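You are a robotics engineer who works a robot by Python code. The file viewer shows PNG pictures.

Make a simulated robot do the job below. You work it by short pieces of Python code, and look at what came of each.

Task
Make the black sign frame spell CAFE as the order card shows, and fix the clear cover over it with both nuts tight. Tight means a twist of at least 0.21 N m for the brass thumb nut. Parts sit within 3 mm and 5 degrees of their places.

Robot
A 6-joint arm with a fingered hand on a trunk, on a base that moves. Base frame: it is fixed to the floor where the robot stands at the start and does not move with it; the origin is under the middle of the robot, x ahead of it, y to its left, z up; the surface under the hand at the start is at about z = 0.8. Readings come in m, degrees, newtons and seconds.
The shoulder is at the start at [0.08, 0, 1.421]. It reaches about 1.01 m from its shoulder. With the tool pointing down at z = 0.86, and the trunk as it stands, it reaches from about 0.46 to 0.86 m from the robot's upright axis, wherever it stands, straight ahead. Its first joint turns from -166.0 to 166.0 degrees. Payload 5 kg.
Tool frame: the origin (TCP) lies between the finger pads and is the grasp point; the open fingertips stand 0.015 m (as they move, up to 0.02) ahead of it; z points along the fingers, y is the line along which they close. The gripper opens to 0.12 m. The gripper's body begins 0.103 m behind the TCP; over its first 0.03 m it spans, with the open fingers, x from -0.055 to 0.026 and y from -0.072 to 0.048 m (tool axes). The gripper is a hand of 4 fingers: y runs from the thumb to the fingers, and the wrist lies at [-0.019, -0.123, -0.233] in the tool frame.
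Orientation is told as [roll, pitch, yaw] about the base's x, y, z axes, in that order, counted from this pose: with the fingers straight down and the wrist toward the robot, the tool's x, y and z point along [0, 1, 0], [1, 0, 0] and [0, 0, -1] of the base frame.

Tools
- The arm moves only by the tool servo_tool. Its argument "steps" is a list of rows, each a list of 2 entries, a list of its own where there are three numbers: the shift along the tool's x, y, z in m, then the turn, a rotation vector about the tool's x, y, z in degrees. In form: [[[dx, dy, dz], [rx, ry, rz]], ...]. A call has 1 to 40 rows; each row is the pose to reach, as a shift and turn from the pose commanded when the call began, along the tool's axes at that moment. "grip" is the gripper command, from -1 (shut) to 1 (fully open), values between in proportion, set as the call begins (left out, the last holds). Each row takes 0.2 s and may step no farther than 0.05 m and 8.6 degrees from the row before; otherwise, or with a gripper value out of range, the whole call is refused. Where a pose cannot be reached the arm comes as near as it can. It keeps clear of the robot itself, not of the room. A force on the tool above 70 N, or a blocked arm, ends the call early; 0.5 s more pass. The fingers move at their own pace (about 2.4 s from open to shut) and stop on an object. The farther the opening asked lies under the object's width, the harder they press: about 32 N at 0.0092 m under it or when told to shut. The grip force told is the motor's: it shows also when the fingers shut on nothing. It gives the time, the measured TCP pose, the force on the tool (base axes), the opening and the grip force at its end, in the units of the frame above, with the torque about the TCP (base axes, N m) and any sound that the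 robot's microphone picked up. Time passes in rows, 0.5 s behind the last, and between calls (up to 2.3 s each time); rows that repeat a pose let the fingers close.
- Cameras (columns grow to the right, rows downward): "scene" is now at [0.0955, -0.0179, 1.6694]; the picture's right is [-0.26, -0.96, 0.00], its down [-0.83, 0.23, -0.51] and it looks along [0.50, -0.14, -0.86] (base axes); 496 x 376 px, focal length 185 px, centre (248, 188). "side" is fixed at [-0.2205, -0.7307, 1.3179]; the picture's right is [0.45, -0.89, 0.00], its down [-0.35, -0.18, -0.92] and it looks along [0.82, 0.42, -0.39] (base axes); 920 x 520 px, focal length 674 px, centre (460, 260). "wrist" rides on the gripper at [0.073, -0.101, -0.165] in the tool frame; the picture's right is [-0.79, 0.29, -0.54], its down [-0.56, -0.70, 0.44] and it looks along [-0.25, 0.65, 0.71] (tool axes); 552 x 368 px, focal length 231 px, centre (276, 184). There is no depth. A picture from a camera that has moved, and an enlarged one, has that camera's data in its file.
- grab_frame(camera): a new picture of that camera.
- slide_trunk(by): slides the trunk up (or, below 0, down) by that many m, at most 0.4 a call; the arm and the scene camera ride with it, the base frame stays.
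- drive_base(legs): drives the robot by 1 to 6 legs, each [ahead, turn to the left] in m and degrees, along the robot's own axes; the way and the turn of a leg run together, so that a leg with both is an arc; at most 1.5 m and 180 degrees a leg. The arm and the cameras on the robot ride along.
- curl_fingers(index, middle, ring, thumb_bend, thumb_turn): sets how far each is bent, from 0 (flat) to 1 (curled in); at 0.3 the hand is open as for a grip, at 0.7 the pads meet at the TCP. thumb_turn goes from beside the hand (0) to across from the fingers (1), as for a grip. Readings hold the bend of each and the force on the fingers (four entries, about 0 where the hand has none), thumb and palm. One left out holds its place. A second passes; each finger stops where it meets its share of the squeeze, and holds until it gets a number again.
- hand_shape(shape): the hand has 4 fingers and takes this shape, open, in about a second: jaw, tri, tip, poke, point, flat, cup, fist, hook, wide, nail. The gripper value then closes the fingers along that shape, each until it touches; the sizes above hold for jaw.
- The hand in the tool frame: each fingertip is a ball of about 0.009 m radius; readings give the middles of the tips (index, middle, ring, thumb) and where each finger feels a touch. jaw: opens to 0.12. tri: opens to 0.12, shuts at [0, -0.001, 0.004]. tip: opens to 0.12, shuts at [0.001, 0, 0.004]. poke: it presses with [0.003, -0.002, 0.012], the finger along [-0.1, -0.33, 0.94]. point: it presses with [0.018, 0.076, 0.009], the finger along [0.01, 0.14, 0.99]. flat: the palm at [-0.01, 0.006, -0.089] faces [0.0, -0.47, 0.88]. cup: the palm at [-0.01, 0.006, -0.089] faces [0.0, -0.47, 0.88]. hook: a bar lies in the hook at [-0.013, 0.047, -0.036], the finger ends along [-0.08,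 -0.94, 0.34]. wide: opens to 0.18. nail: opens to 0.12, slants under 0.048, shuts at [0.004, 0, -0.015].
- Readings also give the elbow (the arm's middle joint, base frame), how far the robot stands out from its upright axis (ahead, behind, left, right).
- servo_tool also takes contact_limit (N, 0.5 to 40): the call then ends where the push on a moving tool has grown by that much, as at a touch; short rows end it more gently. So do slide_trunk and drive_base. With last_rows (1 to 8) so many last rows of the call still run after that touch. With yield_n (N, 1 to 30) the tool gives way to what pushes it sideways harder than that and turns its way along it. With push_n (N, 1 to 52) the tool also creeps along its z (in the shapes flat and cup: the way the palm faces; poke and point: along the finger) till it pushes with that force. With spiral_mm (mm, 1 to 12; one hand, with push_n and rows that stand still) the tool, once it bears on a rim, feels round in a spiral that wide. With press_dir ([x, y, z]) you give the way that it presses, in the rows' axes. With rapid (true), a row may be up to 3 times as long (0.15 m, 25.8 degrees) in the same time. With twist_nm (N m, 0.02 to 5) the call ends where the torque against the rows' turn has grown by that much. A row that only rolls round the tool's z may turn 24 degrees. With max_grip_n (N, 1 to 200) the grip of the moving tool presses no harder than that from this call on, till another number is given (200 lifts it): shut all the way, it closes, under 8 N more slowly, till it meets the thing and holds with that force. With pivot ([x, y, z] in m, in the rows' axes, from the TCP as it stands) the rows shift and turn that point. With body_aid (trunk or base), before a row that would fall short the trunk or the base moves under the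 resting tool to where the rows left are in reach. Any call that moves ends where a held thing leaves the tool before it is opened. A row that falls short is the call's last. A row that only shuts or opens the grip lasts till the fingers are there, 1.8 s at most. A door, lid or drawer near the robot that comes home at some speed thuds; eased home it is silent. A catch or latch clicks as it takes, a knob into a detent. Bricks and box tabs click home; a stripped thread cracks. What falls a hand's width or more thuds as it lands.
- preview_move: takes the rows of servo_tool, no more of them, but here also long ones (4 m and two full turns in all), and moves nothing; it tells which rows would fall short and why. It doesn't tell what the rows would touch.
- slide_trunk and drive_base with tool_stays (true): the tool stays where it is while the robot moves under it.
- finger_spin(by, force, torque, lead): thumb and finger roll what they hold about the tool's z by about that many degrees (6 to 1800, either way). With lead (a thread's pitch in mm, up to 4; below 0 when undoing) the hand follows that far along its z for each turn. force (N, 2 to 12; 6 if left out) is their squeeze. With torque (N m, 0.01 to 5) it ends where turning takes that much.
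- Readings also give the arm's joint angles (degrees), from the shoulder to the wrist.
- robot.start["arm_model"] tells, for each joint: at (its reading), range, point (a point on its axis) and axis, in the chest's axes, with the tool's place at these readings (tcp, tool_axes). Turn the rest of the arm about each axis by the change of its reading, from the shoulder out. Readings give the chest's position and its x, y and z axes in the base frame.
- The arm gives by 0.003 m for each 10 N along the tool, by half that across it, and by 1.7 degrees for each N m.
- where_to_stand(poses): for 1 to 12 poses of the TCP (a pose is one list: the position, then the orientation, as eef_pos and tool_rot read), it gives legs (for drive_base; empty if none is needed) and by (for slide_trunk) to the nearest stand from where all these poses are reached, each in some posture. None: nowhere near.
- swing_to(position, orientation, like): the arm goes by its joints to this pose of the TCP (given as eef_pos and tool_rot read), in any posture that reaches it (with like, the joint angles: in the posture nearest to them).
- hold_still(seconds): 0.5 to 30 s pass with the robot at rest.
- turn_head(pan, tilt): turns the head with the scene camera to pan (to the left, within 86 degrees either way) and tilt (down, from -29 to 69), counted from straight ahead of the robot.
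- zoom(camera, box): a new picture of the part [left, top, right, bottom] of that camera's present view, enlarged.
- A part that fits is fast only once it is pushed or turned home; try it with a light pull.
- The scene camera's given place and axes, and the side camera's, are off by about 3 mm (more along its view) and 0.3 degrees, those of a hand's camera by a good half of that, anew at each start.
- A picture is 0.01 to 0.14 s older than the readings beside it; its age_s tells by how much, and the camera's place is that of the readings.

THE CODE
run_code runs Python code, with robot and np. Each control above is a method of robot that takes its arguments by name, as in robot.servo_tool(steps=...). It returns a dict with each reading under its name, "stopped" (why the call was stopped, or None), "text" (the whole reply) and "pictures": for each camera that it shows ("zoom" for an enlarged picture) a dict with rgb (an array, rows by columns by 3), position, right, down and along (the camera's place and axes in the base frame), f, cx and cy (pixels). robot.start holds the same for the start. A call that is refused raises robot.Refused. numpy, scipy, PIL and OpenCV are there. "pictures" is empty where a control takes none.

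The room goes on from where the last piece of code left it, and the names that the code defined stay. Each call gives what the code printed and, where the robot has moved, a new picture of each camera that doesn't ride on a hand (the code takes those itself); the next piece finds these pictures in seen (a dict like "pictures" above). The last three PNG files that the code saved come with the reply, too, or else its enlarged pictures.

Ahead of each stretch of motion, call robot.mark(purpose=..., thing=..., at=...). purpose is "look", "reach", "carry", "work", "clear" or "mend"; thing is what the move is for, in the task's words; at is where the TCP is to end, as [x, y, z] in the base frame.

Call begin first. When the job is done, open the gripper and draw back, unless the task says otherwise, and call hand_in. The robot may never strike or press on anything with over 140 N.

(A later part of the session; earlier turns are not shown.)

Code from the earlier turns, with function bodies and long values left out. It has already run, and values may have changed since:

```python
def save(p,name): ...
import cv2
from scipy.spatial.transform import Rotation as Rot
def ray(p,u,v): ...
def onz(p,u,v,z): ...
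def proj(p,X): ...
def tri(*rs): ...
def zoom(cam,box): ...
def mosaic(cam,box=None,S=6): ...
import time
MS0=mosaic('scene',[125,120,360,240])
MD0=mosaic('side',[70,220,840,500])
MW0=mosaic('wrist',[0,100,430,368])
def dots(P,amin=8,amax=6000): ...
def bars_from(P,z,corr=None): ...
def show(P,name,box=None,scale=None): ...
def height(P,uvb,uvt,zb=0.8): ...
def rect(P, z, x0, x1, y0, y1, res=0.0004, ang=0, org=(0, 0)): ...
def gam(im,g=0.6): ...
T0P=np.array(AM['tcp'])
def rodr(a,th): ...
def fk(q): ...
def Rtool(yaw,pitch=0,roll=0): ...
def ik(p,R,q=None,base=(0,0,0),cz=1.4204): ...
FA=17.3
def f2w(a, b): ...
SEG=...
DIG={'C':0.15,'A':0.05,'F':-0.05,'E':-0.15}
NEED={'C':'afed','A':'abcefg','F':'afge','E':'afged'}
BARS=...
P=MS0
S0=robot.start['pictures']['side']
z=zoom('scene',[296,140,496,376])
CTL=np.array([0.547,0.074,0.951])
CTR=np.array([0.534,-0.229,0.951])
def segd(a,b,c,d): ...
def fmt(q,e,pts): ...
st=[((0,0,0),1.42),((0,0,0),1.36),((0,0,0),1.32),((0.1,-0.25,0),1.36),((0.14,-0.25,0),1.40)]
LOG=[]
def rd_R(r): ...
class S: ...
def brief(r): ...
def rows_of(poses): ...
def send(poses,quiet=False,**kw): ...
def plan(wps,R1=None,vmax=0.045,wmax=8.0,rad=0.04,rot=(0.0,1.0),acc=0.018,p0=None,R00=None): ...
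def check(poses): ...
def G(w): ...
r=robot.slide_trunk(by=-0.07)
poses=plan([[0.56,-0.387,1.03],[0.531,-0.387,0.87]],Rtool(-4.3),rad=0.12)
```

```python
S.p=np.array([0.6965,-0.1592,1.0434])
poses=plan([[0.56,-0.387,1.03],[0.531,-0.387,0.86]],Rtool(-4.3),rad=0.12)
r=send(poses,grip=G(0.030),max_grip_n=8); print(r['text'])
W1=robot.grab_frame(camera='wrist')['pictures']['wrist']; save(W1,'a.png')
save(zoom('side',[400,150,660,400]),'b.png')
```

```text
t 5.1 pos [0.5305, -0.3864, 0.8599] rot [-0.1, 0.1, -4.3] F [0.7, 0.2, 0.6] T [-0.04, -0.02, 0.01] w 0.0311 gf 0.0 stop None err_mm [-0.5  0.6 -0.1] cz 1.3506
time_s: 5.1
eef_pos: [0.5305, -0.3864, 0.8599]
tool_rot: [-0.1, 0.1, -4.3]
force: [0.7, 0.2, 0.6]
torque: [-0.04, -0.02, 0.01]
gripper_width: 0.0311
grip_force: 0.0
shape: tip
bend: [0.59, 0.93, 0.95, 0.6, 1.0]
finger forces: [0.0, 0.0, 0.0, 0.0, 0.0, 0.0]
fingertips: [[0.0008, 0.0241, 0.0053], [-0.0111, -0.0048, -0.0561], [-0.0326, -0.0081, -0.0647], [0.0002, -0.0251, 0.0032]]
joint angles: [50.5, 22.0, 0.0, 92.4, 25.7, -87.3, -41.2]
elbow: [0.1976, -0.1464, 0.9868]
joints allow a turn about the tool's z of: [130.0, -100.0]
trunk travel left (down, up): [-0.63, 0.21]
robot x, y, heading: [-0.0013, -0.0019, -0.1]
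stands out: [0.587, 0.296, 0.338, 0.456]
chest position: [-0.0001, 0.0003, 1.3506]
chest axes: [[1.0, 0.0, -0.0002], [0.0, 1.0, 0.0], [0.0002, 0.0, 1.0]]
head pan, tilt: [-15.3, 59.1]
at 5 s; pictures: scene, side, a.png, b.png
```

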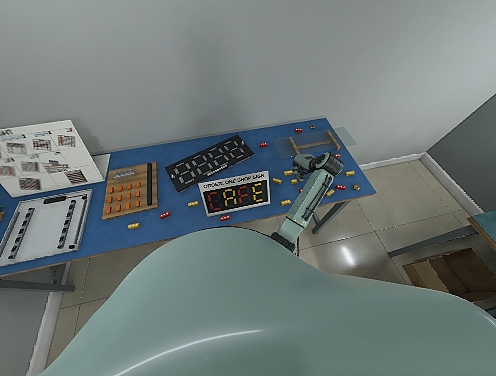

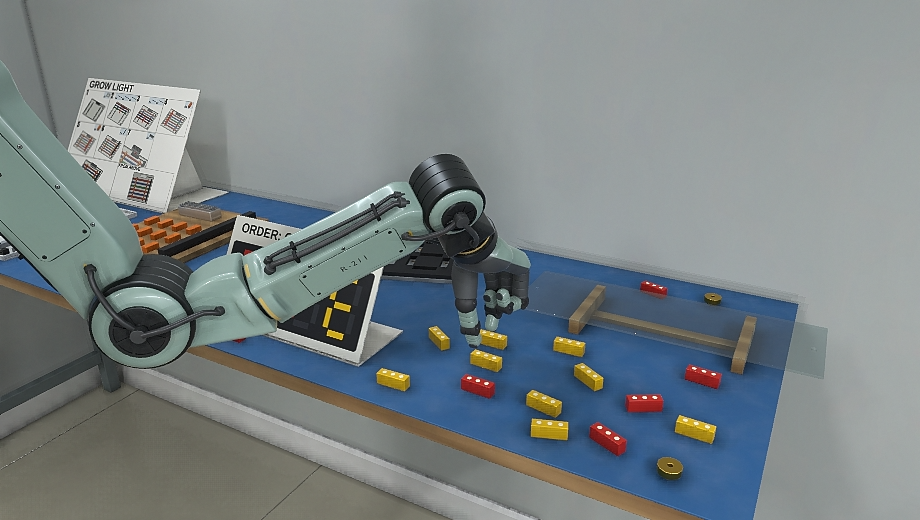

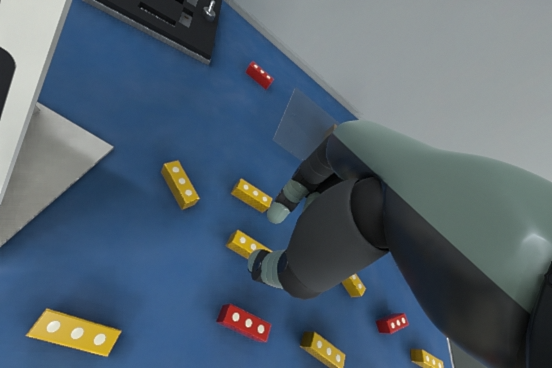

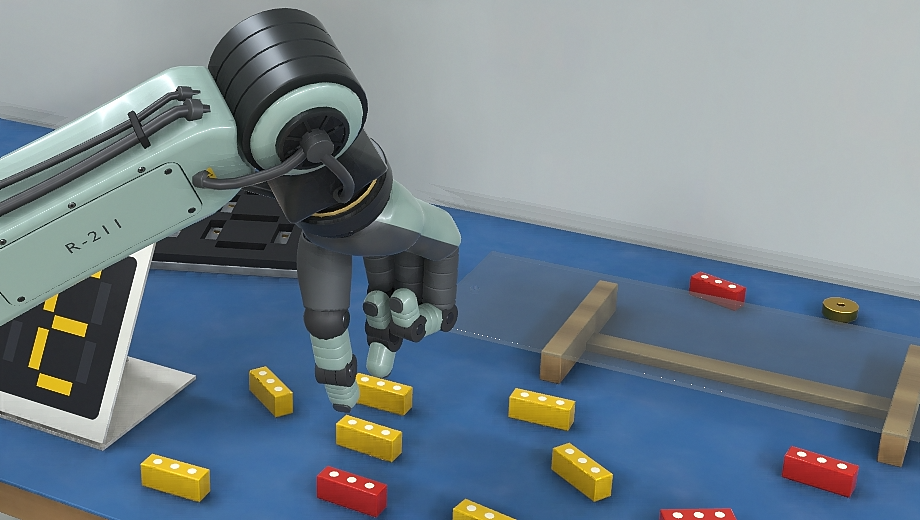

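```python
t0=time.time()
MW1=mosaic('wrist',[10,0,470,368],S=4)
MS1=mosaic('scene',[112,115,366,245])
print(time.time()-t0)
from scipy.optimize import least_squares
def camR(P): 
    return Rot.from_matrix(np.array([P['right'],P['down'],P['along']]).T).as_matrix()
def corrected(P,c,n=None):
    R=camR(P);o=np.array(P['position'],float)+R@c[:3];R=R@Rot.from_rotvec(c[3:6]).as_matrix()
    if n is not None: o=o+n[:3];R=Rot.from_rotvec(n[3:6]).as_matrix()@R
    Q=dict(P);Q.update(position=o,right=R[:,0],down=R[:,1],along=R[:,2]);return Q
BAR0=[dict(col=c,c=np.array(p),ang=a) for c,p,a in BARS]
def dotpos(x,y,a,z,sp=0.013):
    d=np.array([-np.sin(a),np.cos(a),0]);c=np.array([x,y,z]);return np.array([c-sp*d,c,c+sp*d])
def match(P,D,shift=(0,0),alive=None,tol=0.006,z=0.817):
    X=np.array([onz(P,d[0],d[1],z)[:2] for d in D])+shift
    allp=np.array([dotpos(*b['c'],np.radians(b['ang']),z)[:,:2] for b in BAR0]);obs=[]
    for d,x in zip(D,X):
        e=np.linalg.norm(allp-x,axis=2);i,k=np.unravel_index(e.argmin(),e.shape)
        if e[i,k]<tol and BAR0[i]['col']==d[2] and (alive is None or i in alive): obs.append((i,k,d[0],d[1]))
        else: print('unmatched',P['cam'],np.round(d[:2]),x,round(e.min(),4))
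    return obs
def lite(P): return {k:v for k,v in P.items() if k!='rgb'}
VIEWS=[]
for P,sh in ((MS0,(0.005,-0.002)),(MD0,(-0.004,0.001)),(MW0,(0,0)),(MW1,(0,0)),(MS1,(0.005,-0.002))):
    D=dots(P); VIEWS.append((lite(P),match(P,D,sh,tol=0.0075))); print(P['cam'],len(D),len(VIEWS[-1][1]))
for b in bars_from(MW1,0.817): print(b['col'],b['c'],round(b['ang'],1),round(b['L'],4))
```

```text
25.383246421813965
scene 55 55
side 55 55
wrist 4 4
wrist 28 28
scene 41 41
R [ 0.8163 -0.3091  0.817 ] -5.0 0.0264
Y [ 0.5573 -0.299   0.817 ] -35.8 0.0264
Y [ 0.5899 -0.373   0.817 ] -2.1 0.0263
R [ 0.4664 -0.4079  0.817 ] -3.7 0.0262
R [ 0.5272 -0.6165  0.817 ] 28.2 0.0261
Y [ 0.4288 -0.297   0.817 ] 0.7 0.0263
Y [ 0.4686 -0.5013  0.817 ] -11.3 0.0262
Y [ 0.5009 -0.6841  0.817 ] -3.3 0.026
at 5 s; pictures: 121_zoom.png, 122_zoom.png, 123_zoom.png
```

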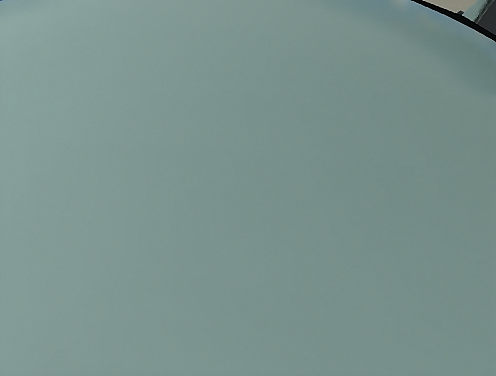

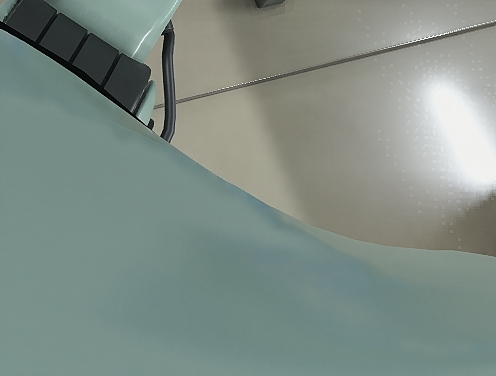

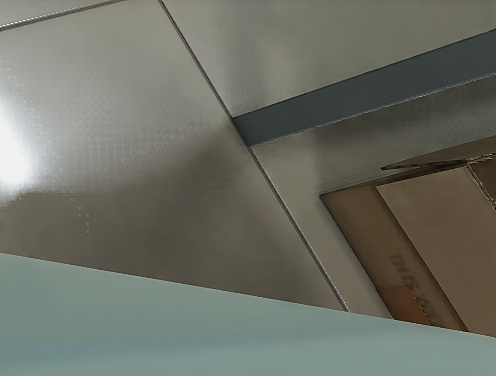

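```python
CAMS=['scene','side','wrist']
PRI={'scene':np.r_[0.003,0.003,0.005,np.radians([0.3]*3)],'side':np.r_[0.003,0.003,0.005,np.radians([0.3]*3)],'wrist':np.r_[0.0017,0.0017,0.003,np.radians([0.18]*3)]}
NPRI={'scene':np.r_[[0.0005]*3,np.radians([0.03]*3)],'side':np.r_[[1e-5]*3,np.radians([0.001]*3)],'wrist':np.r_[[0.0006]*3,np.radians([0.1]*3)]}
EXTRA=[]   # functions of (CAL,zt) giving residuals
def BA():
    global CAL,ZB,SP,BARP,NV
    nb=len(BAR0);nv=len(VIEWS)
    x0=np.r_[np.zeros(18),0.817,0.013,np.array([[*b['c'],np.radians(b['ang'])] for b in BAR0]).ravel(),np.zeros(6*nv)]
    def un(x): return {c:x[6*i:6*i+6] for i,c in enumerate(CAMS)},x[18],x[19],x[20:20+3*nb].reshape(nb,3),x[20+3*nb:].reshape(nv,6)
    OB=[np.array(o) for P,o in VIEWS]
    def res(x,sep=False):
        cal,z,sp,B,N=un(x);out=[]
        for (P,_),o,n in zip(VIEWS,OB,N):
            b=B[o[:,0].astype(int)];k=o[:,1]-1
            X=np.stack([b[:,0]-np.sin(b[:,2])*sp*k,b[:,1]+np.cos(b[:,2])*sp*k,np.full(len(k),z)],1)
            out.append(((proj(corrected(P,cal[P['cam']],n),X)-o[:,2:])/0.4).ravel())
        if sep: return out
        out+=[cal[c]/PRI[c] for c in CAMS]+[n/NPRI[P['cam']] for (P,_),n in zip(VIEWS,N)]+[f(cal,z) for f in EXTRA]
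        return np.concatenate(out)
    s=least_squares(res,x0,x_scale=1e-3,loss='soft_l1',f_scale=2.0)
    CAL,ZB,SP,BARP,NV=un(s.x)
    sd=np.sqrt(np.diag(np.linalg.inv(s.jac.T@s.jac)))
    print('rms px',[round(float(np.sqrt((o**2).mean())*0.4),2) for o in res(s.x,True)])
    for i,c in enumerate(CAMS): print(c,np.round(CAL[c][:3]*1e3,1),np.round(np.degrees(CAL[c][3:]),2),'sd',np.round(sd[6*i:6*i+3]*1e3,1))
    print('z',round(ZB,4),'+-',round(sd[18],4),'sp',round(SP,5),'xy sd',np.round(sd[20+30:20+32]*1e3,1))
    return s
s=BA()
for i,(b,p) in enumerate(zip(BAR0,BARP)): print(i,b['col'],p[:2],round(np.degrees(p[2]),1))
def cc(P,n=None): return corrected(P,CAL[P['cam']],n)
def zm(cam,box):
    z=zoom(cam,box);z['cam']=cam;return z
def tipsw(r): return np.array(r['eef_pos'])+np.array(r['fingertips'])@rd_R(r).T
def circ(im,P,X,rad,col=(255,0,0)):
    uv=proj(P,X);rr=P['f']*rad/np.linalg.norm(X-P['position'])
    cv2.circle(im,tuple(int(round((a-0.5)*16)) for a in uv),int(rr*16),col,1,cv2.LINE_AA,4)
for cam,box,nm in (('wrist',[220,195,312,287],'a.png'),('side',[440,300,540,380],'b.png')):
    z=zm(cam,box);im=z['rgb'].copy()
    for k in (0,3):
        circ(im,cc(z),tipsw(S.r)[k],0.009); circ(im,z,tipsw(S.r)[k],0.009,(0,255,0))
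    show(im,nm,scale=2 if cam=='wrist' else 1.3)
```

```text
rms px [0.05, 0.06, 0.05, 0.1, 0.07]
scene [3.3 0.  1.5] [0.31 0.02 0.07] sd [1.7 1.6 2.5]
side [-1.2 -0.8 -2.2] [-0.07  0.07  0.25] sd [2.  1.7 2.7]
wrist [-0.6 -0.7  0.8] [-0.16  0.07 -0.1 ] sd [1.5 1.5 2.3]
z 0.8191 +- 0.0022 sp 0.01298 xy sd [2.  1.7]
0 Y [ 0.5005 -0.6813] -3.5
1 R [ 0.6243 -0.6717] -7.2
2 R [ 0.5266 -0.6139] 28.1
3 R [ 0.4356 -0.5915] -25.3
4 R [ 0.8695 -0.553 ] -19.6
5 Y [ 0.5543 -0.5321] -33.7
6 Y [ 0.4219 -0.5239] 17.3
7 Y [ 0.4687 -0.4994] -11.3
8 Y [ 0.6195 -0.4833] 1.3
9 R [ 0.4666 -0.4069] -3.8
10 Y [ 0.5297 -0.3899] -4.7
11 Y [ 0.5883 -0.3724] -2.1
12 Y [ 0.5562 -0.2994] -35.8
13 Y [ 0.4296 -0.2973] 0.7
14 R [ 0.4282 -0.006 ] -0.4
15 Y [0.5374 0.1248] -1.5
16 R [0.5155 0.2558] 13.6
17 Y [0.4985 0.3899] -3.8
18 R [ 0.8104 -0.3097] -4.7
at 5 s; pictures: a.png, b.png
```

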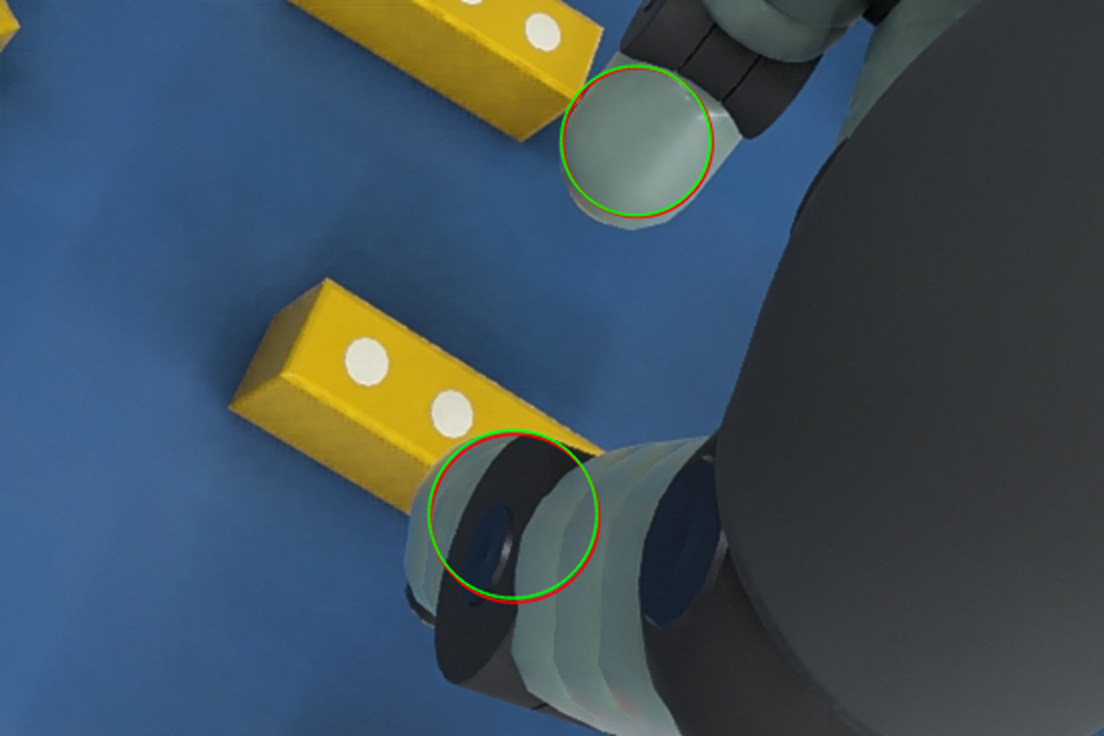

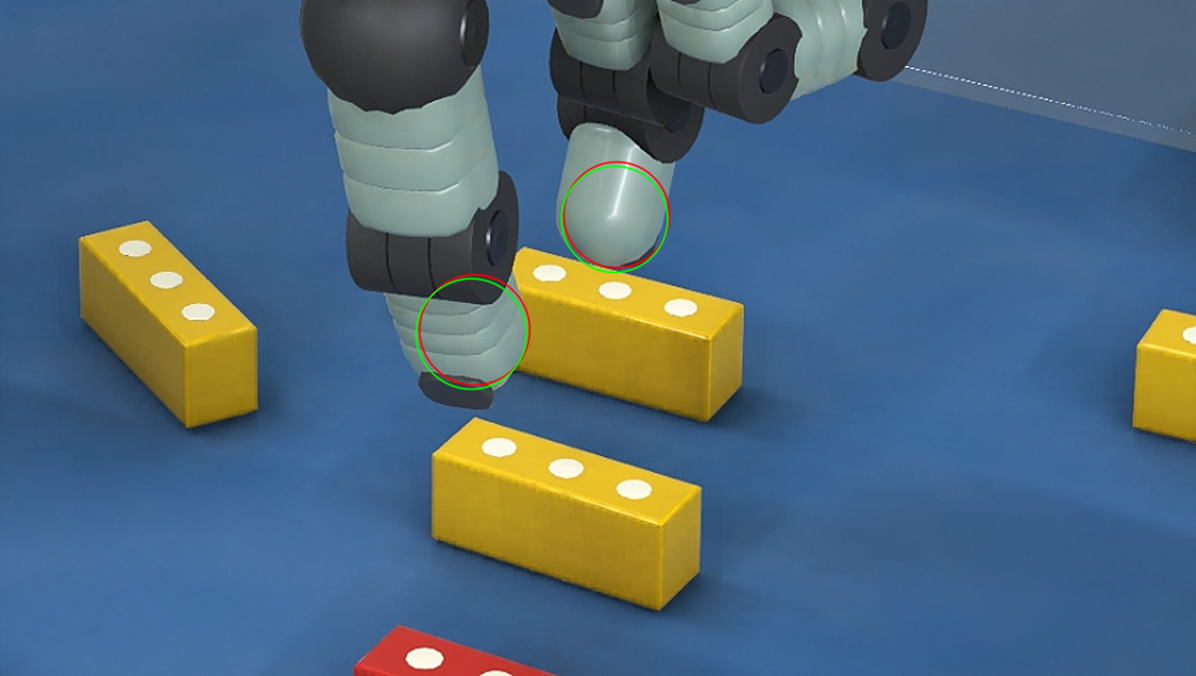

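```python
z=zm('wrist',[220,195,312,287]);Q=cc(z,NV[3])
def loc(X,b): 
    d=X[:2]-b[:2];c,s=np.cos(b[2]),np.sin(b[2]);return np.array([c*d[0]+s*d[1],-s*d[0]+c*d[1]])
for uv in ((327/2,279/2),(286/2,374/2)): print(loc(onz(Q,*uv,ZB),BARP[10]))
for h in (0.015,0.016,0.017): print(h,loc(onz(Q,229/2,408/2,ZB-h),BARP[10]))
# frame in the calibrated views
QW0=cc(MW0,NV[2]);QS1=cc(MS1,NV[4]);QS0=cc(MS0,NV[0]);QD0=cc(MD0,NV[1]);QW1=cc(MW1,NV[3])
FC=np.array([0.7725,0.0065]);FA=17.3
def drawslots(im,res,x1,y1,L=0.0455,Wd=0.0155):
    for d in DIG:
        for s,(a,b,v) in SEG.items():
            ha,hb=(L/2,Wd/2) if v else (Wd/2,L/2)
            pts=np.array([[(y1-(b+DIG[d]+j*hb))/res,(x1-(a+i*ha))/res] for i,j in((1,1),(1,-1),(-1,-1),(-1,1))])
            cv2.polylines(im,[np.round(pts*16).astype(np.int32)],True,(255,60,60),1,cv2.LINE_AA,4)
    return im
ims=[drawslots(gam(rect(Q,0.819,-0.1,0.1,-0.24,0.24,0.00035,FA,FC)),0.00035,0.1,0.24) for Q in (QW0,QS1)]
show(np.vstack(ims),'a.png')
```

```text
[0.0066 0.0221]
[-0.0067  0.0216]
0.015 [-0.0076  0.0223]
0.016 [-0.0072  0.0221]
0.017 [-0.0067  0.0218]
at 5 s; pictures: a.png
```

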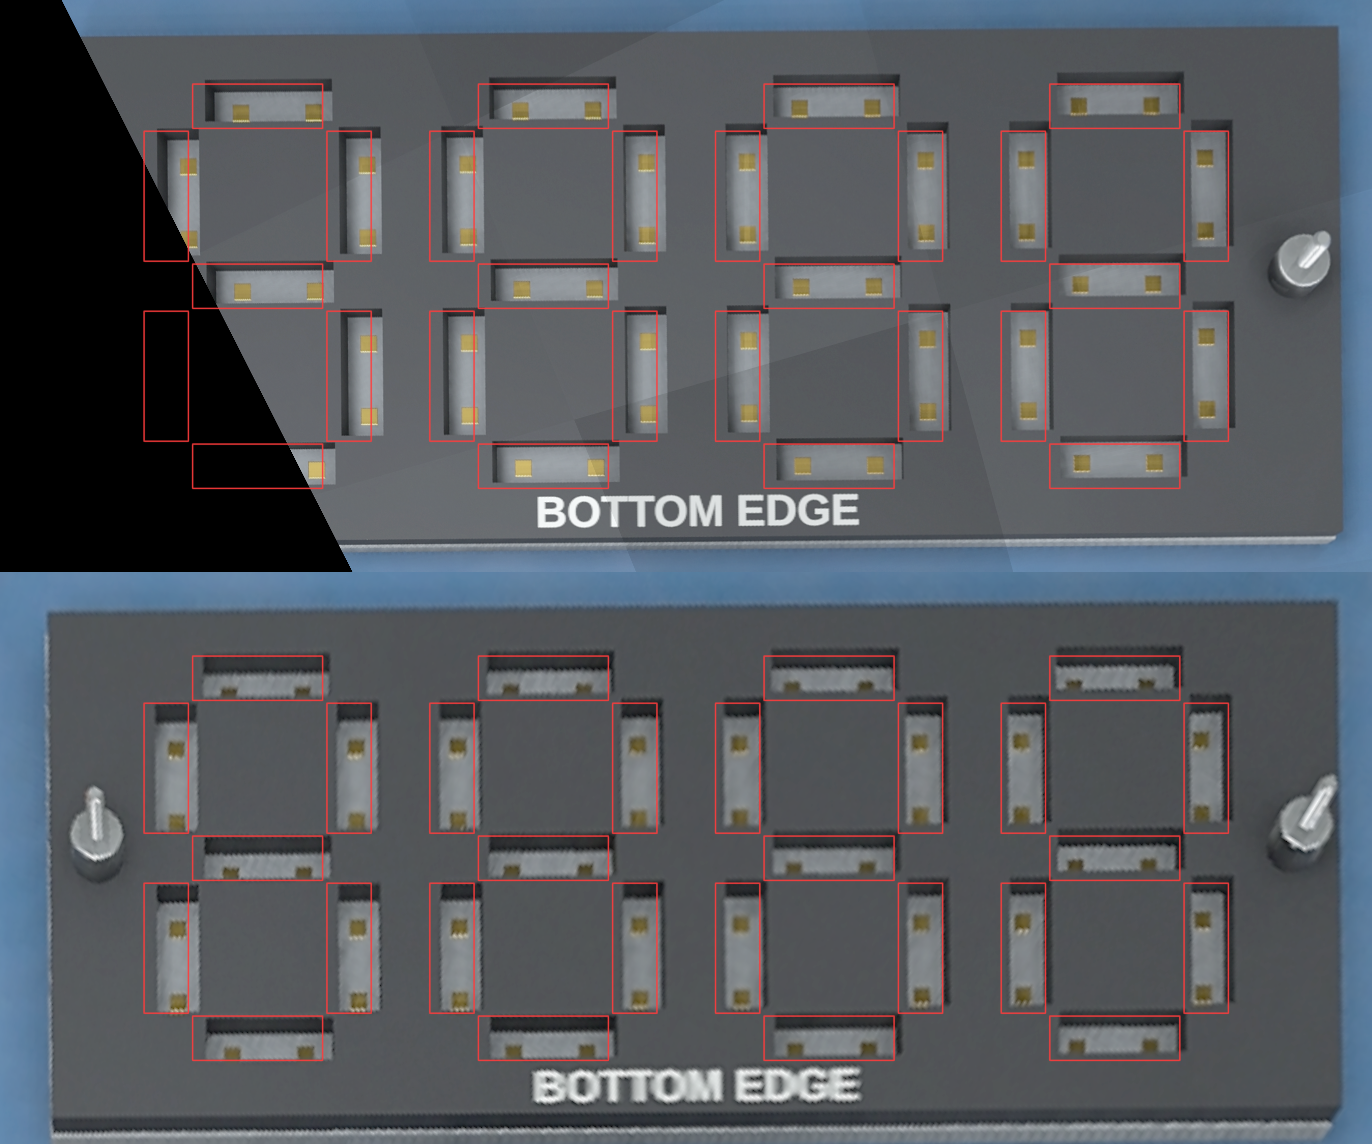

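```python
from scipy.ndimage import map_coordinates, gaussian_filter1d
def lim(P):
    if 'flt' not in P: P['flt']=np.asarray(P['rgb']).astype(np.float32)
    return P['flt']
def edge_pts(P,A,B,n=6,w=6.0,t0=0.18,t1=0.82,ming=2.0,avg=2):
    """measured edge points near the projected 3D segment; gives (t,u,v,nx,ny,strength,colour-,colour+)"""
    im=lim(P);out=[];a,b=proj(P,A),proj(P,B);d=b-a;L=np.linalg.norm(d)
    if L<3: return out
    d/=L;nn=np.array([-d[1],d[0]]);ss=np.arange(-w-3,w+3.01,0.5)
    for t in np.linspace(t0,t1,n):
        c=proj(P,A+(B-A)*t)
        g=c[None,None]+ss[:,None,None]*nn+np.arange(-avg,avg+1)[None,:,None]*d-0.5
        if g.min()<1 or g[...,0].max()>im.shape[1]-2 or g[...,1].max()>im.shape[0]-2: continue
        pr=np.stack([map_coordinates(im[...,k],[g[...,1],g[...,0]],order=1).mean(1) for k in range(3)],1)
        gr=np.linalg.norm(gaussian_filter1d(pr,1.6,axis=0,order=1),axis=1)*2/np.sqrt(3)
        gg=gr[6:-6]*np.exp(-0.5*(ss[6:-6]/(0.9*w))**2);i=gg.argmax()+6
        if gr[i]<ming or gr[i]<gr[i-1] or gr[i]<gr[i+1]: continue
        off=0.5*(gr[i-1]-gr[i+1])/(gr[i-1]-2*gr[i]+gr[i+1]-1e-9)
        p=c+(ss[i]+0.5*off)*nn
        out.append((t,p[0],p[1],nn[0],nn[1],gr[i],pr[i-6],pr[i+6]))
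    return out
SK=[(d,s) for d in 'CAFE' for s in 'abcdefg']
def slot_c(F,d,s):
    x,y,ang,z,pit,hx,vy,L,Wd=F[:9]
    a,b,v=SEG[s];a=a/0.0315*vy;b=b/0.032*hx+DIG[d]/0.1*pit
    c,sn=np.cos(ang),np.sin(ang)
    return np.array([x+c*a-sn*b,y+sn*a+c*b,z]),v
def slot_corners(F,d,s):
    C,v=slot_c(F,d,s);ang=F[2];ea=np.array([np.cos(ang),np.sin(ang),0]);eb=np.array([-np.sin(ang),np.cos(ang),0])
    ha,hb=(F[7]/2,F[8]/2) if v else (F[8]/2,F[7]/2)
    return np.array([C+i*ha*ea+j*hb*eb for i,j in((1,1),(1,-1),(-1,-1),(-1,1))])
def grayish(c): return c.max()-c.min()<0.28*c.max()+6
def frame_obs(Q,F,wm,keys=SK,mask=None,n=7):
    o=[]
    for ki,k in enumerate(SK):
        if k not in keys: continue
        C=slot_corners(F,*k);w=wm*Q['f']/np.linalg.norm(C[0]-Q['position'])
        if (C[0]-Q['position'])@Q['along']<0.05: continue
        for e in range(4):
            ln=np.linalg.norm(C[e]-C[(e+1)%4])
            for t,u,v,nx,ny,g,c0,c1 in edge_pts(Q,C[e],C[(e+1)%4],n if ln>0.03 else 3,max(w,2),*((0.2,0.8) if ln>0.03 else (0.3,0.7)),ming=1.5):
                if grayish(c0) and grayish(c1) and min(c0.mean(),c1.mean())<75 and (mask is None or not mask(u,v)): o.append((ki,e,t,u,v,nx,ny))
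    return np.array(o)
def frame_res(Q,F,o):
    C=np.array([slot_corners(F,*k) for k in SK]);ki=o[:,0].astype(int);e=o[:,1].astype(int)
    X=C[ki,e]+(C[ki,(e+1)%4]-C[ki,e])*o[:,2:3]
    return ((proj(Q,X)-o[:,3:5])*o[:,5:7]).sum(1)
F=np.array([0.7745,0.0045,np.radians(17.75),0.819,0.0990,0.032,0.0315,0.0448,0.015])
for Q in (QW0,QS1):
    Fq=F.copy()
    for wm in (0.002,0.0015,0.001):
        o=frame_obs(Q,Fq,wm);ix=[0,1,2,4,5,6,7,8]
        def rs(x):
            G_=Fq.copy();G_[ix]=x;return frame_res(Q,G_,o)
        s_=least_squares(rs,Fq[ix],x_scale=1e-3,loss='cauchy',f_scale=0.4);Fq[ix]=s_.x
    print(len(o),np.round(Fq,5).tolist(),np.degrees(Fq[2]),np.median(abs(s_.fun)))
```

```text
349 [0.77603, 0.00426, 0.3105, 0.819, 0.09865, 0.03182, 0.0318, 0.0445, 0.01469] 17.790484024966123 0.056353201032036136
448 [0.77507, 0.00421, 0.31091, 0.819, 0.09951, 0.03184, 0.03186, 0.04454, 0.01467] 17.814107316348377 0.05336019180258582
at 5 s; pictures: none, as the robot has not moved
```

```python
def slot_edges(Q,F,k):
    """the four edges that bound the visible floor, and which walls face the camera"""
    C=slot_corners(F,*k);c=C.mean(0);out=[]
    for e in range(4):
        m=(C[e]+C[(e+1)%4])/2;nin=c-m
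        out.append(float((Q['position']-m)@nin>0))
    return C,out
def frame_obs(Q,F,wm,keys=SK,mask=None,n=7,tops=False):
    o=[];dz=np.array([0,0,F[9]])
    for ki,k in enumerate(SK):
        if k not in keys: continue
        C,fac=slot_edges(Q,F,k)
        if (C[0]-Q['position'])@Q['along']<0.05: continue
        w=max(wm*Q['f']/np.linalg.norm(C[0]-Q['position']),2)
        top=proj(Q,C).astype(np.float32);bot=proj(Q,C-dz).astype(np.float32)
        for e in range(4):
            ln=np.linalg.norm(C[e]-C[(e+1)%4])
            for lvl in ([fac[e]]+([0.0] if tops and fac[e] else [])):
                A,B=C[e]-dz*lvl,C[(e+1)%4]-dz*lvl;weak=fac[e] and not lvl
                for t,u,v,nx,ny,g,c0,c1 in edge_pts(Q,A,B,n if ln>0.03 else 3,w,*((0.12,0.88) if ln>0.03 else (0.25,0.75)),ming=0.8 if weak else 2):
                    pt=tuple(map(float,proj(Q,A+(B-A)*t)))
                    if weak:
                        if cv2.pointPolygonTest(bot,pt,True)>-6: continue
                    elif cv2.pointPolygonTest(top if lvl else bot,pt,True)<3: continue
                    if grayish(c0) and grayish(c1) and min(c0.mean(),c1.mean())<80 and (mask is None or not mask(u,v)): o.append((ki,e,t,u,v,nx,ny,lvl))
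    return np.array(o)
def frame_res(Q,F,o):
    C=np.array([slot_corners(F,*k) for k in SK]);ki=o[:,0].astype(int);e=o[:,1].astype(int)
    X=C[ki,e]+(C[ki,(e+1)%4]-C[ki,e])*o[:,2:3];X[:,2]-=o[:,7]*F[9]
    return ((proj(Q,X)-o[:,3:5])*o[:,5:7]).sum(1)
F=np.array([0.7755,0.0042,np.radians(17.8),0.819,0.0994,0.0318,0.0318,0.0446,0.0147,0.008])
for Q in (QW0,QS1,QS0):
    Fq=F.copy()
    for wm in (0.002,0.001,0.0008):
        o=frame_obs(Q,Fq,wm,tops=wm<0.002);ix=[0,1,2,4,5,6,7,8]+([9] if wm<0.002 else [])
        def rs(x):
            G_=Fq.copy();G_[ix]=x;return frame_res(Q,G_,o)
        s_=least_squares(rs,Fq[ix],x_scale=1e-3,loss='cauchy',f_scale=0.4);Fq[ix]=s_.x
    print(len(o),np.round(Fq,5).tolist(),np.degrees(Fq[2]),np.median(abs(s_.fun)),np.mean(abs(s_.fun)<0.5))
# bar box model
def box_edges(c,R,dim,o):
    h=np.array(dim)/2;E=[];ol=R.T@(o-c)
    for ax in range(3):
        i,j=[k for k in range(3) if k!=ax]
        for si in (-1,1):
            for sj in (-1,1):
                vi,vj=si*ol[i]>h[i],sj*ol[j]>h[j]
                if vi or vj:
                    a=np.zeros(3);a[i]=si;a[j]=sj;b=a.copy();a[ax]=-1;b[ax]=1
                    E.append((a,b,not(vi and vj)))
    return E
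def Rz(a): return Rot.from_euler('z',a).as_matrix()
for Q,ids in ((QW1,[13,9,12]),(QD0,[2,3,0])):
  for i in ids:
    dim=np.array([0.014,0.044,0.016]);R=Rz(BARP[i][2]);top=np.r_[BARP[i][:2],ZB]
    o=[]
    for a,b,sil in box_edges(top-[0,0,0.008],R,dim,Q['position']):
        if sil:
            for m in edge_pts(Q,top-[0,0,0.008]+R@(a*dim/2),top-[0,0,0.008]+R@(b*dim/2),7,5): o.append(np.r_[a+(b-a)*m[0],m[1:5]])
    o=np.array(o)
    def rs(d): return ((proj(Q,top-[0,0,d[2]/2]+(o[:,:3]*d/2)@R.T)-o[:,3:5])*o[:,5:7]).sum(1)
    s_=least_squares(rs,dim,x_scale=1e-3,loss='cauchy',f_scale=0.4);print(Q['cam'],i,np.round(s_.x*1e3,2),np.median(abs(s_.fun)))
```

```text
567 [0.77614, 0.00393, 0.3105, 0.819, 0.09941, 0.03181, 0.0318, 0.0445, 0.0147, 0.00764] 17.790511214041434 0.05158948101804324 0.9982363315696648
88 [0.5954, 0.56401, 0.31067, 0.819, 0.49151, 0.03183, 0.03184, 0.04461, 0.01481, 0.0078] 17.79986255916462 0.0364367838734874 1.0
62 [1.24771, -1.47046, 0.30995, 0.819, -0.93286, 0.03208, 0.03187, 0.04497, 0.01493, 0.00795] 17.75879375361805 0.04292369650200342 1.0
wrist 13 [14.06 43.75 16.  ] 0.5309892626506761
wrist 9 [13.91 43.82 16.67] 0.15035959403108418
wrist 12 [13.85 43.94 16.69] 0.18755745685813668
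side 2 [12.9  44.23 16.32] 0.08828938799390737
side 3 [   12.83    42.95 39290.66] 0.04298835086319741
side 0 [14.19 43.91 16.81] 0.1676875131718988
at 5 s; pictures: none, as the robot has not moved
```

```python
F=np.array([0.77614,0.00393,0.3105,0.819,0.0994,0.0318,0.0318,0.0446,0.0147,0.0077]);BD=np.array([0.0139,0.0438,0.0165])
print(NV[3]*1e3)
est=np.array(S.r['eef_pos'])+NV[3][:3]
tgt=np.r_[BARP[10][:2],ZB+0.002]+S.p-est
Rg=Rtool(np.degrees(BARP[10][2]))
robot.mark(purpose="reach",thing="yellow bar",at=list(map(float,tgt)))
poses=plan([tgt+[0,0,0.015],tgt],Rg,vmax=0.02,acc=0.012)
r=send(poses)
r=send([poses[-1]],grip=-1,max_grip_n=8);print(r['text'])
ZW=zm('wrist',[225,200,317,261]);show(ZW,'a.png',scale=2)
save(zoom('side',[440,320,540,380]),'b.png')
```

```text
[ 0.2517 -0.1003 -0.0641 -0.4092  0.1573 -0.496 ]
t 6.2 pos [0.5291, -0.3898, 0.8198] rot [0.0, 0.2, -4.7] F [-0.1, -0.1, 0.5] T [-0.02, -0.03, -0.01] w 0.0311 gf 0.0 stop None err_mm [-0.9  0.6 -1.5] cz 1.3506
t 7.9 pos [0.5292, -0.39, 0.8202] rot [0.0, 0.2, -4.7] F [-0.5, 0.4, -0.1] T [0.01, 0.01, 0.0] w 0.0 gf 7.8 stop None err_mm [-0.8  0.4 -1.1] cz 1.3506
time_s: 7.9
eef_pos: [0.5292, -0.39, 0.8202]
tool_rot: [0.0, 0.2, -4.7]
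force: [-0.5, 0.4, -0.1]
mean force: [-0.11, 0.04, -0.08]
torque: [0.01, 0.01, 0.0]
gripper_width: 0.0
grip_force: 7.8
shape: tip
bend: [0.67, 0.93, 0.95, 0.7, 1.0]
finger forces: [0.1, 0.0, 0.0, 0.1, 0.0, 0.0]
fingertips: [[0.0025, 0.0068, 0.0062], [-0.0115, -0.0043, -0.0565], [-0.0326, -0.0081, -0.0647], [-0.0006, -0.0096, 0.0041]]
joint angles: [50.7, 20.8, 0.0, 87.6, 25.8, -81.8, -43.6]
elbow: [0.1961, -0.139, 0.9834]
joints allow a turn about the tool's z of: [180.0, -90.0]
trunk travel left (down, up): [-0.63, 0.21]
robot x, y, heading: [-0.0013, -0.0019, -0.1]
stands out: [0.582, 0.296, 0.338, 0.458]
chest position: [-0.0002, 0.0002, 1.3506]
chest axes: [[1.0, 0.0, 0.0], [0.0, 1.0, 0.0001], [0.0, -0.0001, 1.0]]
head pan, tilt: [-15.3, 59.1]
at 8 s; pictures: scene, side, a.png, b.png
```

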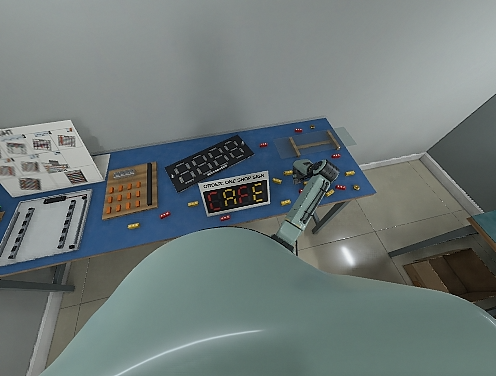

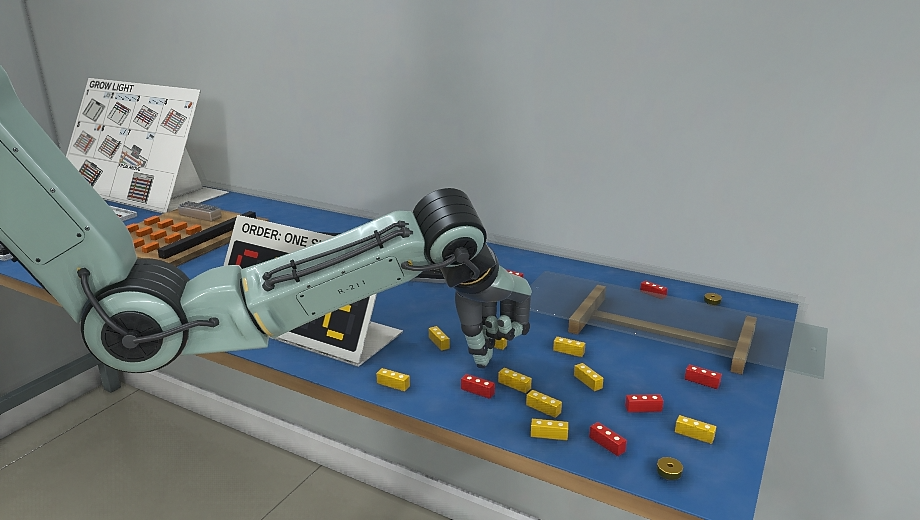

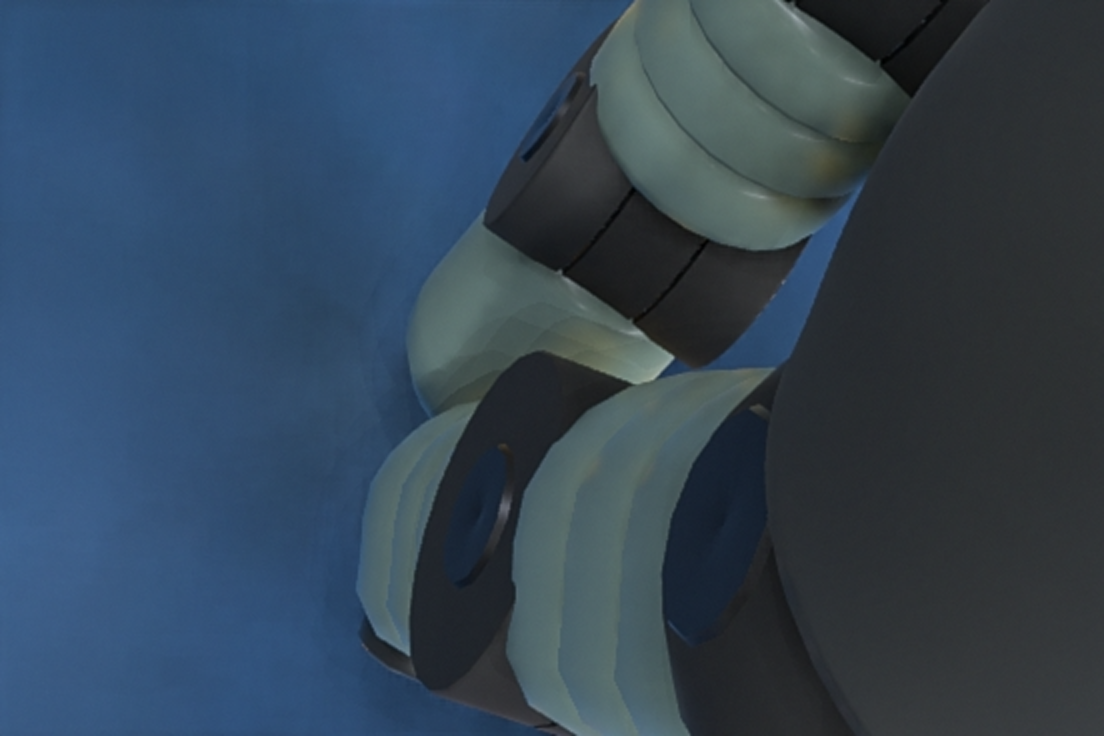

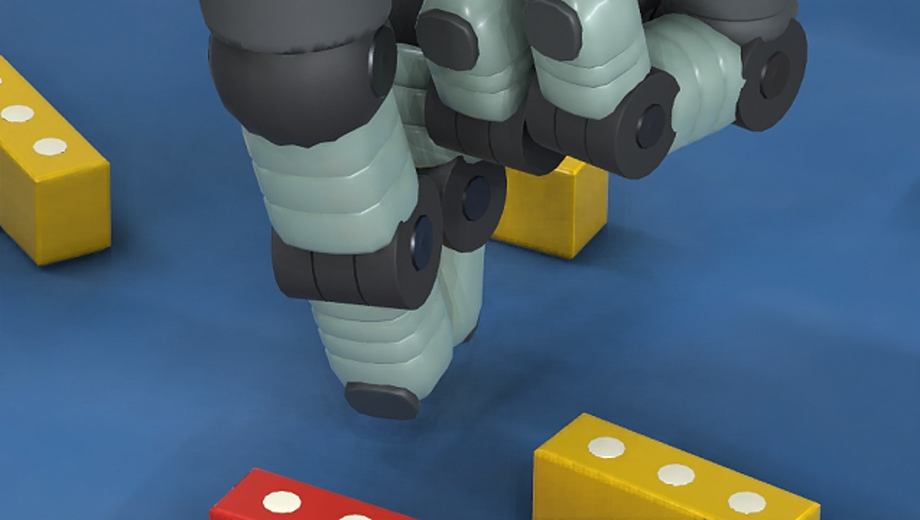

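```python
MD2=mosaic('side',[370,310,640,450]);QD2=cc(MD2,NV[1])
for b in bars_from(QD2,ZB): print(b['col'],b['c'],round(b['ang'],1),round(b['L'],4))
z=zm('side',[440,320,540,390]);im=z['rgb'].copy();Q=cc(z)
for k in (0,3): circ(im,Q,tipsw(S.r)[k],0.009)
def drawbox(im,Q,c,R,dim=None,col=(0,255,0)):
    dim=BD if dim is None else dim
    for a,b,sil in box_edges(c,R,dim,Q['position']):
        A,B=[tuple(int(round((x-0.5)*16)) for x in proj(Q,c+R@(e*dim/2))) for e in (a,b)]
        cv2.line(im,A,B,col,1,cv2.LINE_AA,4)
drawbox(im,Q,np.r_[BARP[10][:2],ZB-BD[2]/2],Rz(BARP[10][2]))
show(im,'a.png',scale=1.3)
im=ZW['rgb'].copy();Q=cc(ZW)
for k in (0,3): circ(im,Q,tipsw(S.r)[k],0.009)
drawbox(im,Q,np.r_[BARP[10][:2],ZB-BD[2]/2],Rz(BARP[10][2]))
show(im,'b.png',scale=2)
print(LOG[-2][2]['text'])
```

```text
Y [ 0.5562 -0.2994  0.8191] -35.8 0.0259
Y [ 0.6195 -0.4833  0.8191] 1.4 0.026
Y [ 0.5543 -0.5321  0.8191] -33.7 0.026
Y [ 0.4296 -0.2973  0.8191] 0.6 0.026
Y [ 0.5017 -0.4455  0.8191] -10.3 0.0259
R [ 0.4665 -0.4069  0.8191] -3.8 0.026
Y [ 0.4687 -0.4994  0.8191] -11.3 0.0259
Y [ 0.4218 -0.524   0.8191] 17.3 0.026
R [ 0.4356 -0.5915  0.8191] -25.3 0.0259
time_s: 6.2
eef_pos: [0.5291, -0.3898, 0.8198]
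tool_rot: [0.0, 0.2, -4.7]
force: [-0.1, -0.1, 0.5]
torque: [-0.02, -0.03, -0.01]
gripper_width: 0.0311
grip_force: 0.0
shape: tip
bend: [0.59, 0.93, 0.95, 0.6, 1.0]
finger forces: [0.1, 0.0, 0.0, 0.1, 0.0, 0.0]
fingertips: [[0.0008, 0.0241, 0.0053], [-0.0111, -0.0048, -0.0561], [-0.0326, -0.0081, -0.0647], [0.0002, -0.0251, 0.0032]]
joint angles: [50.7, 20.8, 0.0, 87.5, 25.8, -81.8, -43.6]
elbow: [0.1961, -0.139, 0.9834]
joints allow a turn about the tool's z of: [180.0, -90.0]
trunk travel left (down, up): [-0.63, 0.21]
robot x, y, heading: [-0.0013, -0.0019, -0.1]
stands out: [0.586, 0.296, 0.338, 0.458]
chest position: [-0.0002, 0.0002, 1.3506]
chest axes: [[1.0, 0.0, -0.0001], [0.0, 1.0, 0.0002], [0.0001, -0.0002, 1.0]]
head pan, tilt: [-15.3, 59.1]
at 8 s; pictures: a.png, b.png
```

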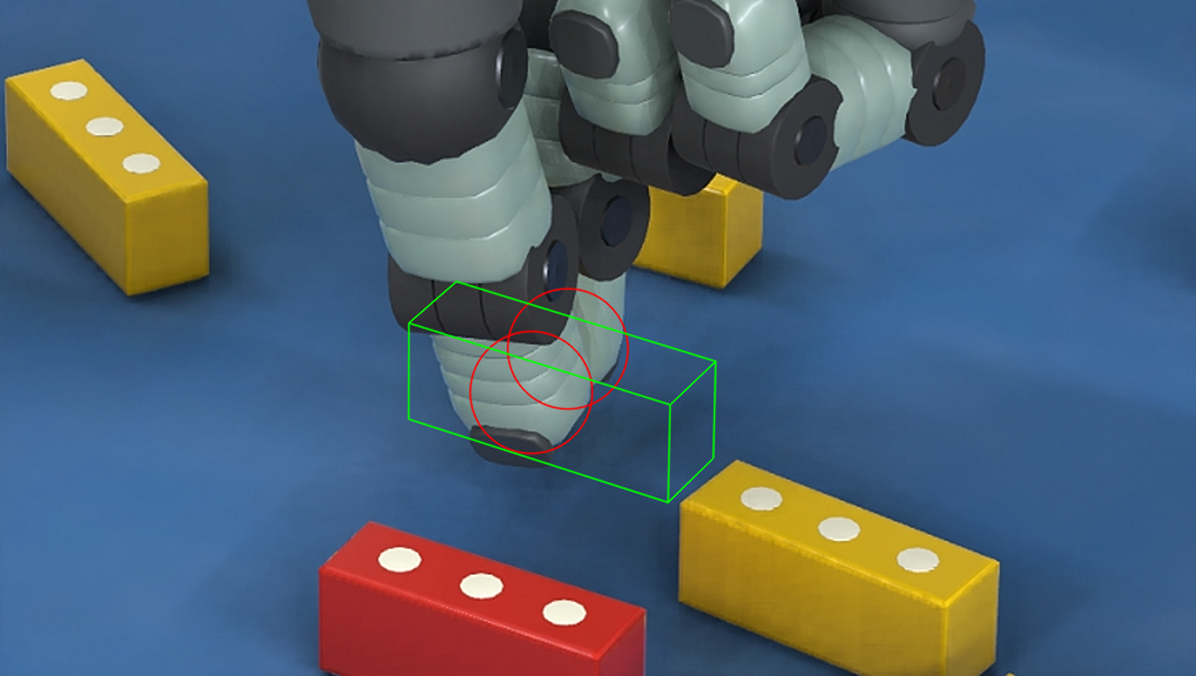

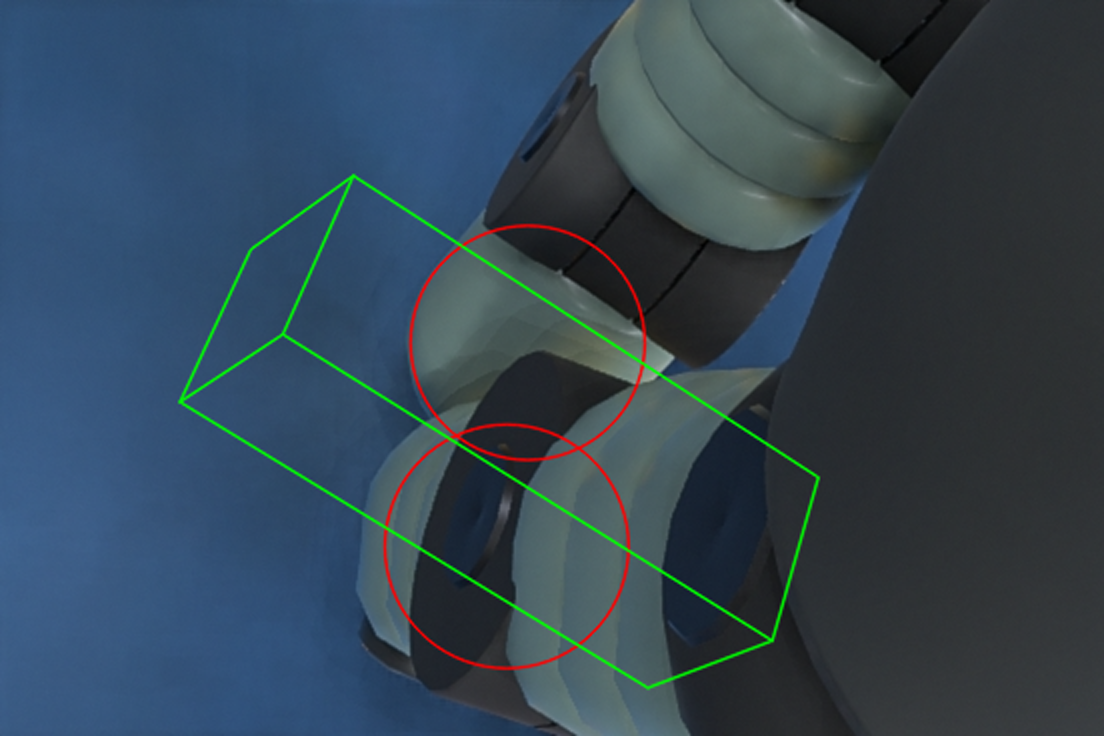

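```python
BARP[10]=[0.5017,-0.4455,np.radians(-10.3)]
TILT=-3.7
def Rg_(yaw,tilt=None,ty=0): return Rtool(yaw)@Rot.from_euler('y',ty,degrees=True).as_matrix()@Rot.from_euler('x',TILT if tilt is None else tilt,degrees=True).as_matrix()
PINCH=np.array([0.0007,-0.0007,0.0047])
i=11;Rg=Rg_(np.degrees(BARP[i][2]))
tgt=np.r_[BARP[i][:2],ZB-0.004]-Rg@PINCH
robot.mark(purpose="mend",thing="yellow bar",at=list(map(float,tgt)))
poses=plan([S.p+[0,0,0.035],tgt+[0,0,0.035],tgt+[0,0,0.001]],Rg,vmax=0.025,acc=0.012,rad=0.025)
r=send(poses,grip=G(0.028))
z=zm('wrist',[225,200,317,261]);im=z['rgb'].copy();Q=cc(z)
for k in (0,3): circ(im,Q,tipsw(S.r)[k],0.009)
drawbox(im,Q,np.r_[BARP[i][:2],ZB-BD[2]/2],Rz(BARP[i][2]))
show(im,'a.png',scale=2);print(tipsw(r)[[0,3]])
r=send([(S.p-[0,0,0.001*k],Rg) for k in range(1,9)],contact_limit=1.5);print(r['text']);print(tipsw(r)[[0,3]])
z=zm('side',[450,300,540,360]);im=z['rgb'].copy();Q=cc(z)
for k in (0,3): circ(im,Q,tipsw(S.r)[k],0.009)
show(im,'b.png')
```

```text
t 9.8 pos [0.5883, -0.3731, 0.8201] rot [-0.1, -3.5, -2.0] F [-0.1, 0.0, 0.2] T [0.01, 0.05, 0.03] w 0.0288 gf 0.1 stop None err_mm [-0.4  0.  -0.8] cz 1.3506
[[ 0.611  -0.3727  0.8165]
 [ 0.5641 -0.3716  0.8157]]
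t 11.5 pos [0.5886, -0.374, 0.8168] rot [-0.2, -3.5, -2.0] F [-0.3, 0.3, 0.8] T [0.02, 0.01, 0.03] w 0.0289 gf 0.1 stop stopped in row 6: the force on the tool changed by as much as was asked; the commanded pose now lies on the row's line, as far along as the tool got err_mm [0. 0. 0.] cz 1.3505
time_s: 11.5
eef_pos: [0.5886, -0.374, 0.8168]
tool_rot: [-0.2, -3.5, -2.0]
force: [-0.3, 0.3, 0.8]
torque: [0.02, 0.01, 0.03]
gripper_width: 0.0289
grip_force: 0.1
shape: tip
bend: [0.6, 0.93, 0.95, 0.61, 1.0]
finger forces: [0.0, 0.0, 0.0, 0.1, 0.4, 0.1]
fingertips: [[0.0012, 0.0224, 0.005], [-0.0115, -0.0046, -0.0548], [-0.0333, -0.0079, -0.0671], [0.0, -0.0245, 0.0035]]
touch: [-, -, -, [0.0034, -0.0282, 0.0152]]
joint angles: [46.3, 23.6, 0.0, 81.2, 28.0, -75.2, -44.4]
elbow: [0.2185, -0.1425, 0.9949]
joints allow a turn about the tool's z of: [160.0, -70.0]
trunk travel left (down, up): [-0.63, 0.21]
robot x, y, heading: [-0.0013, -0.0019, -0.1]
stands out: [0.642, 0.296, 0.338, 0.445]
chest position: [-0.0003, 0.0003, 1.3505]
chest axes: [[1.0, 0.0, 0.0], [0.0, 1.0, 0.0001], [0.0, -0.0001, 1.0]]
head pan, tilt: [-15.3, 59.1]
stopped in row 6: the force on the tool changed by as much as was asked; the commanded pose now lies on the row's line, as far along as the tool got
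[[ 0.6113 -0.3736  0.8132]
 [ 0.5644 -0.3732  0.8118]]
at 11 s; pictures: scene, side, a.png, b.png
```

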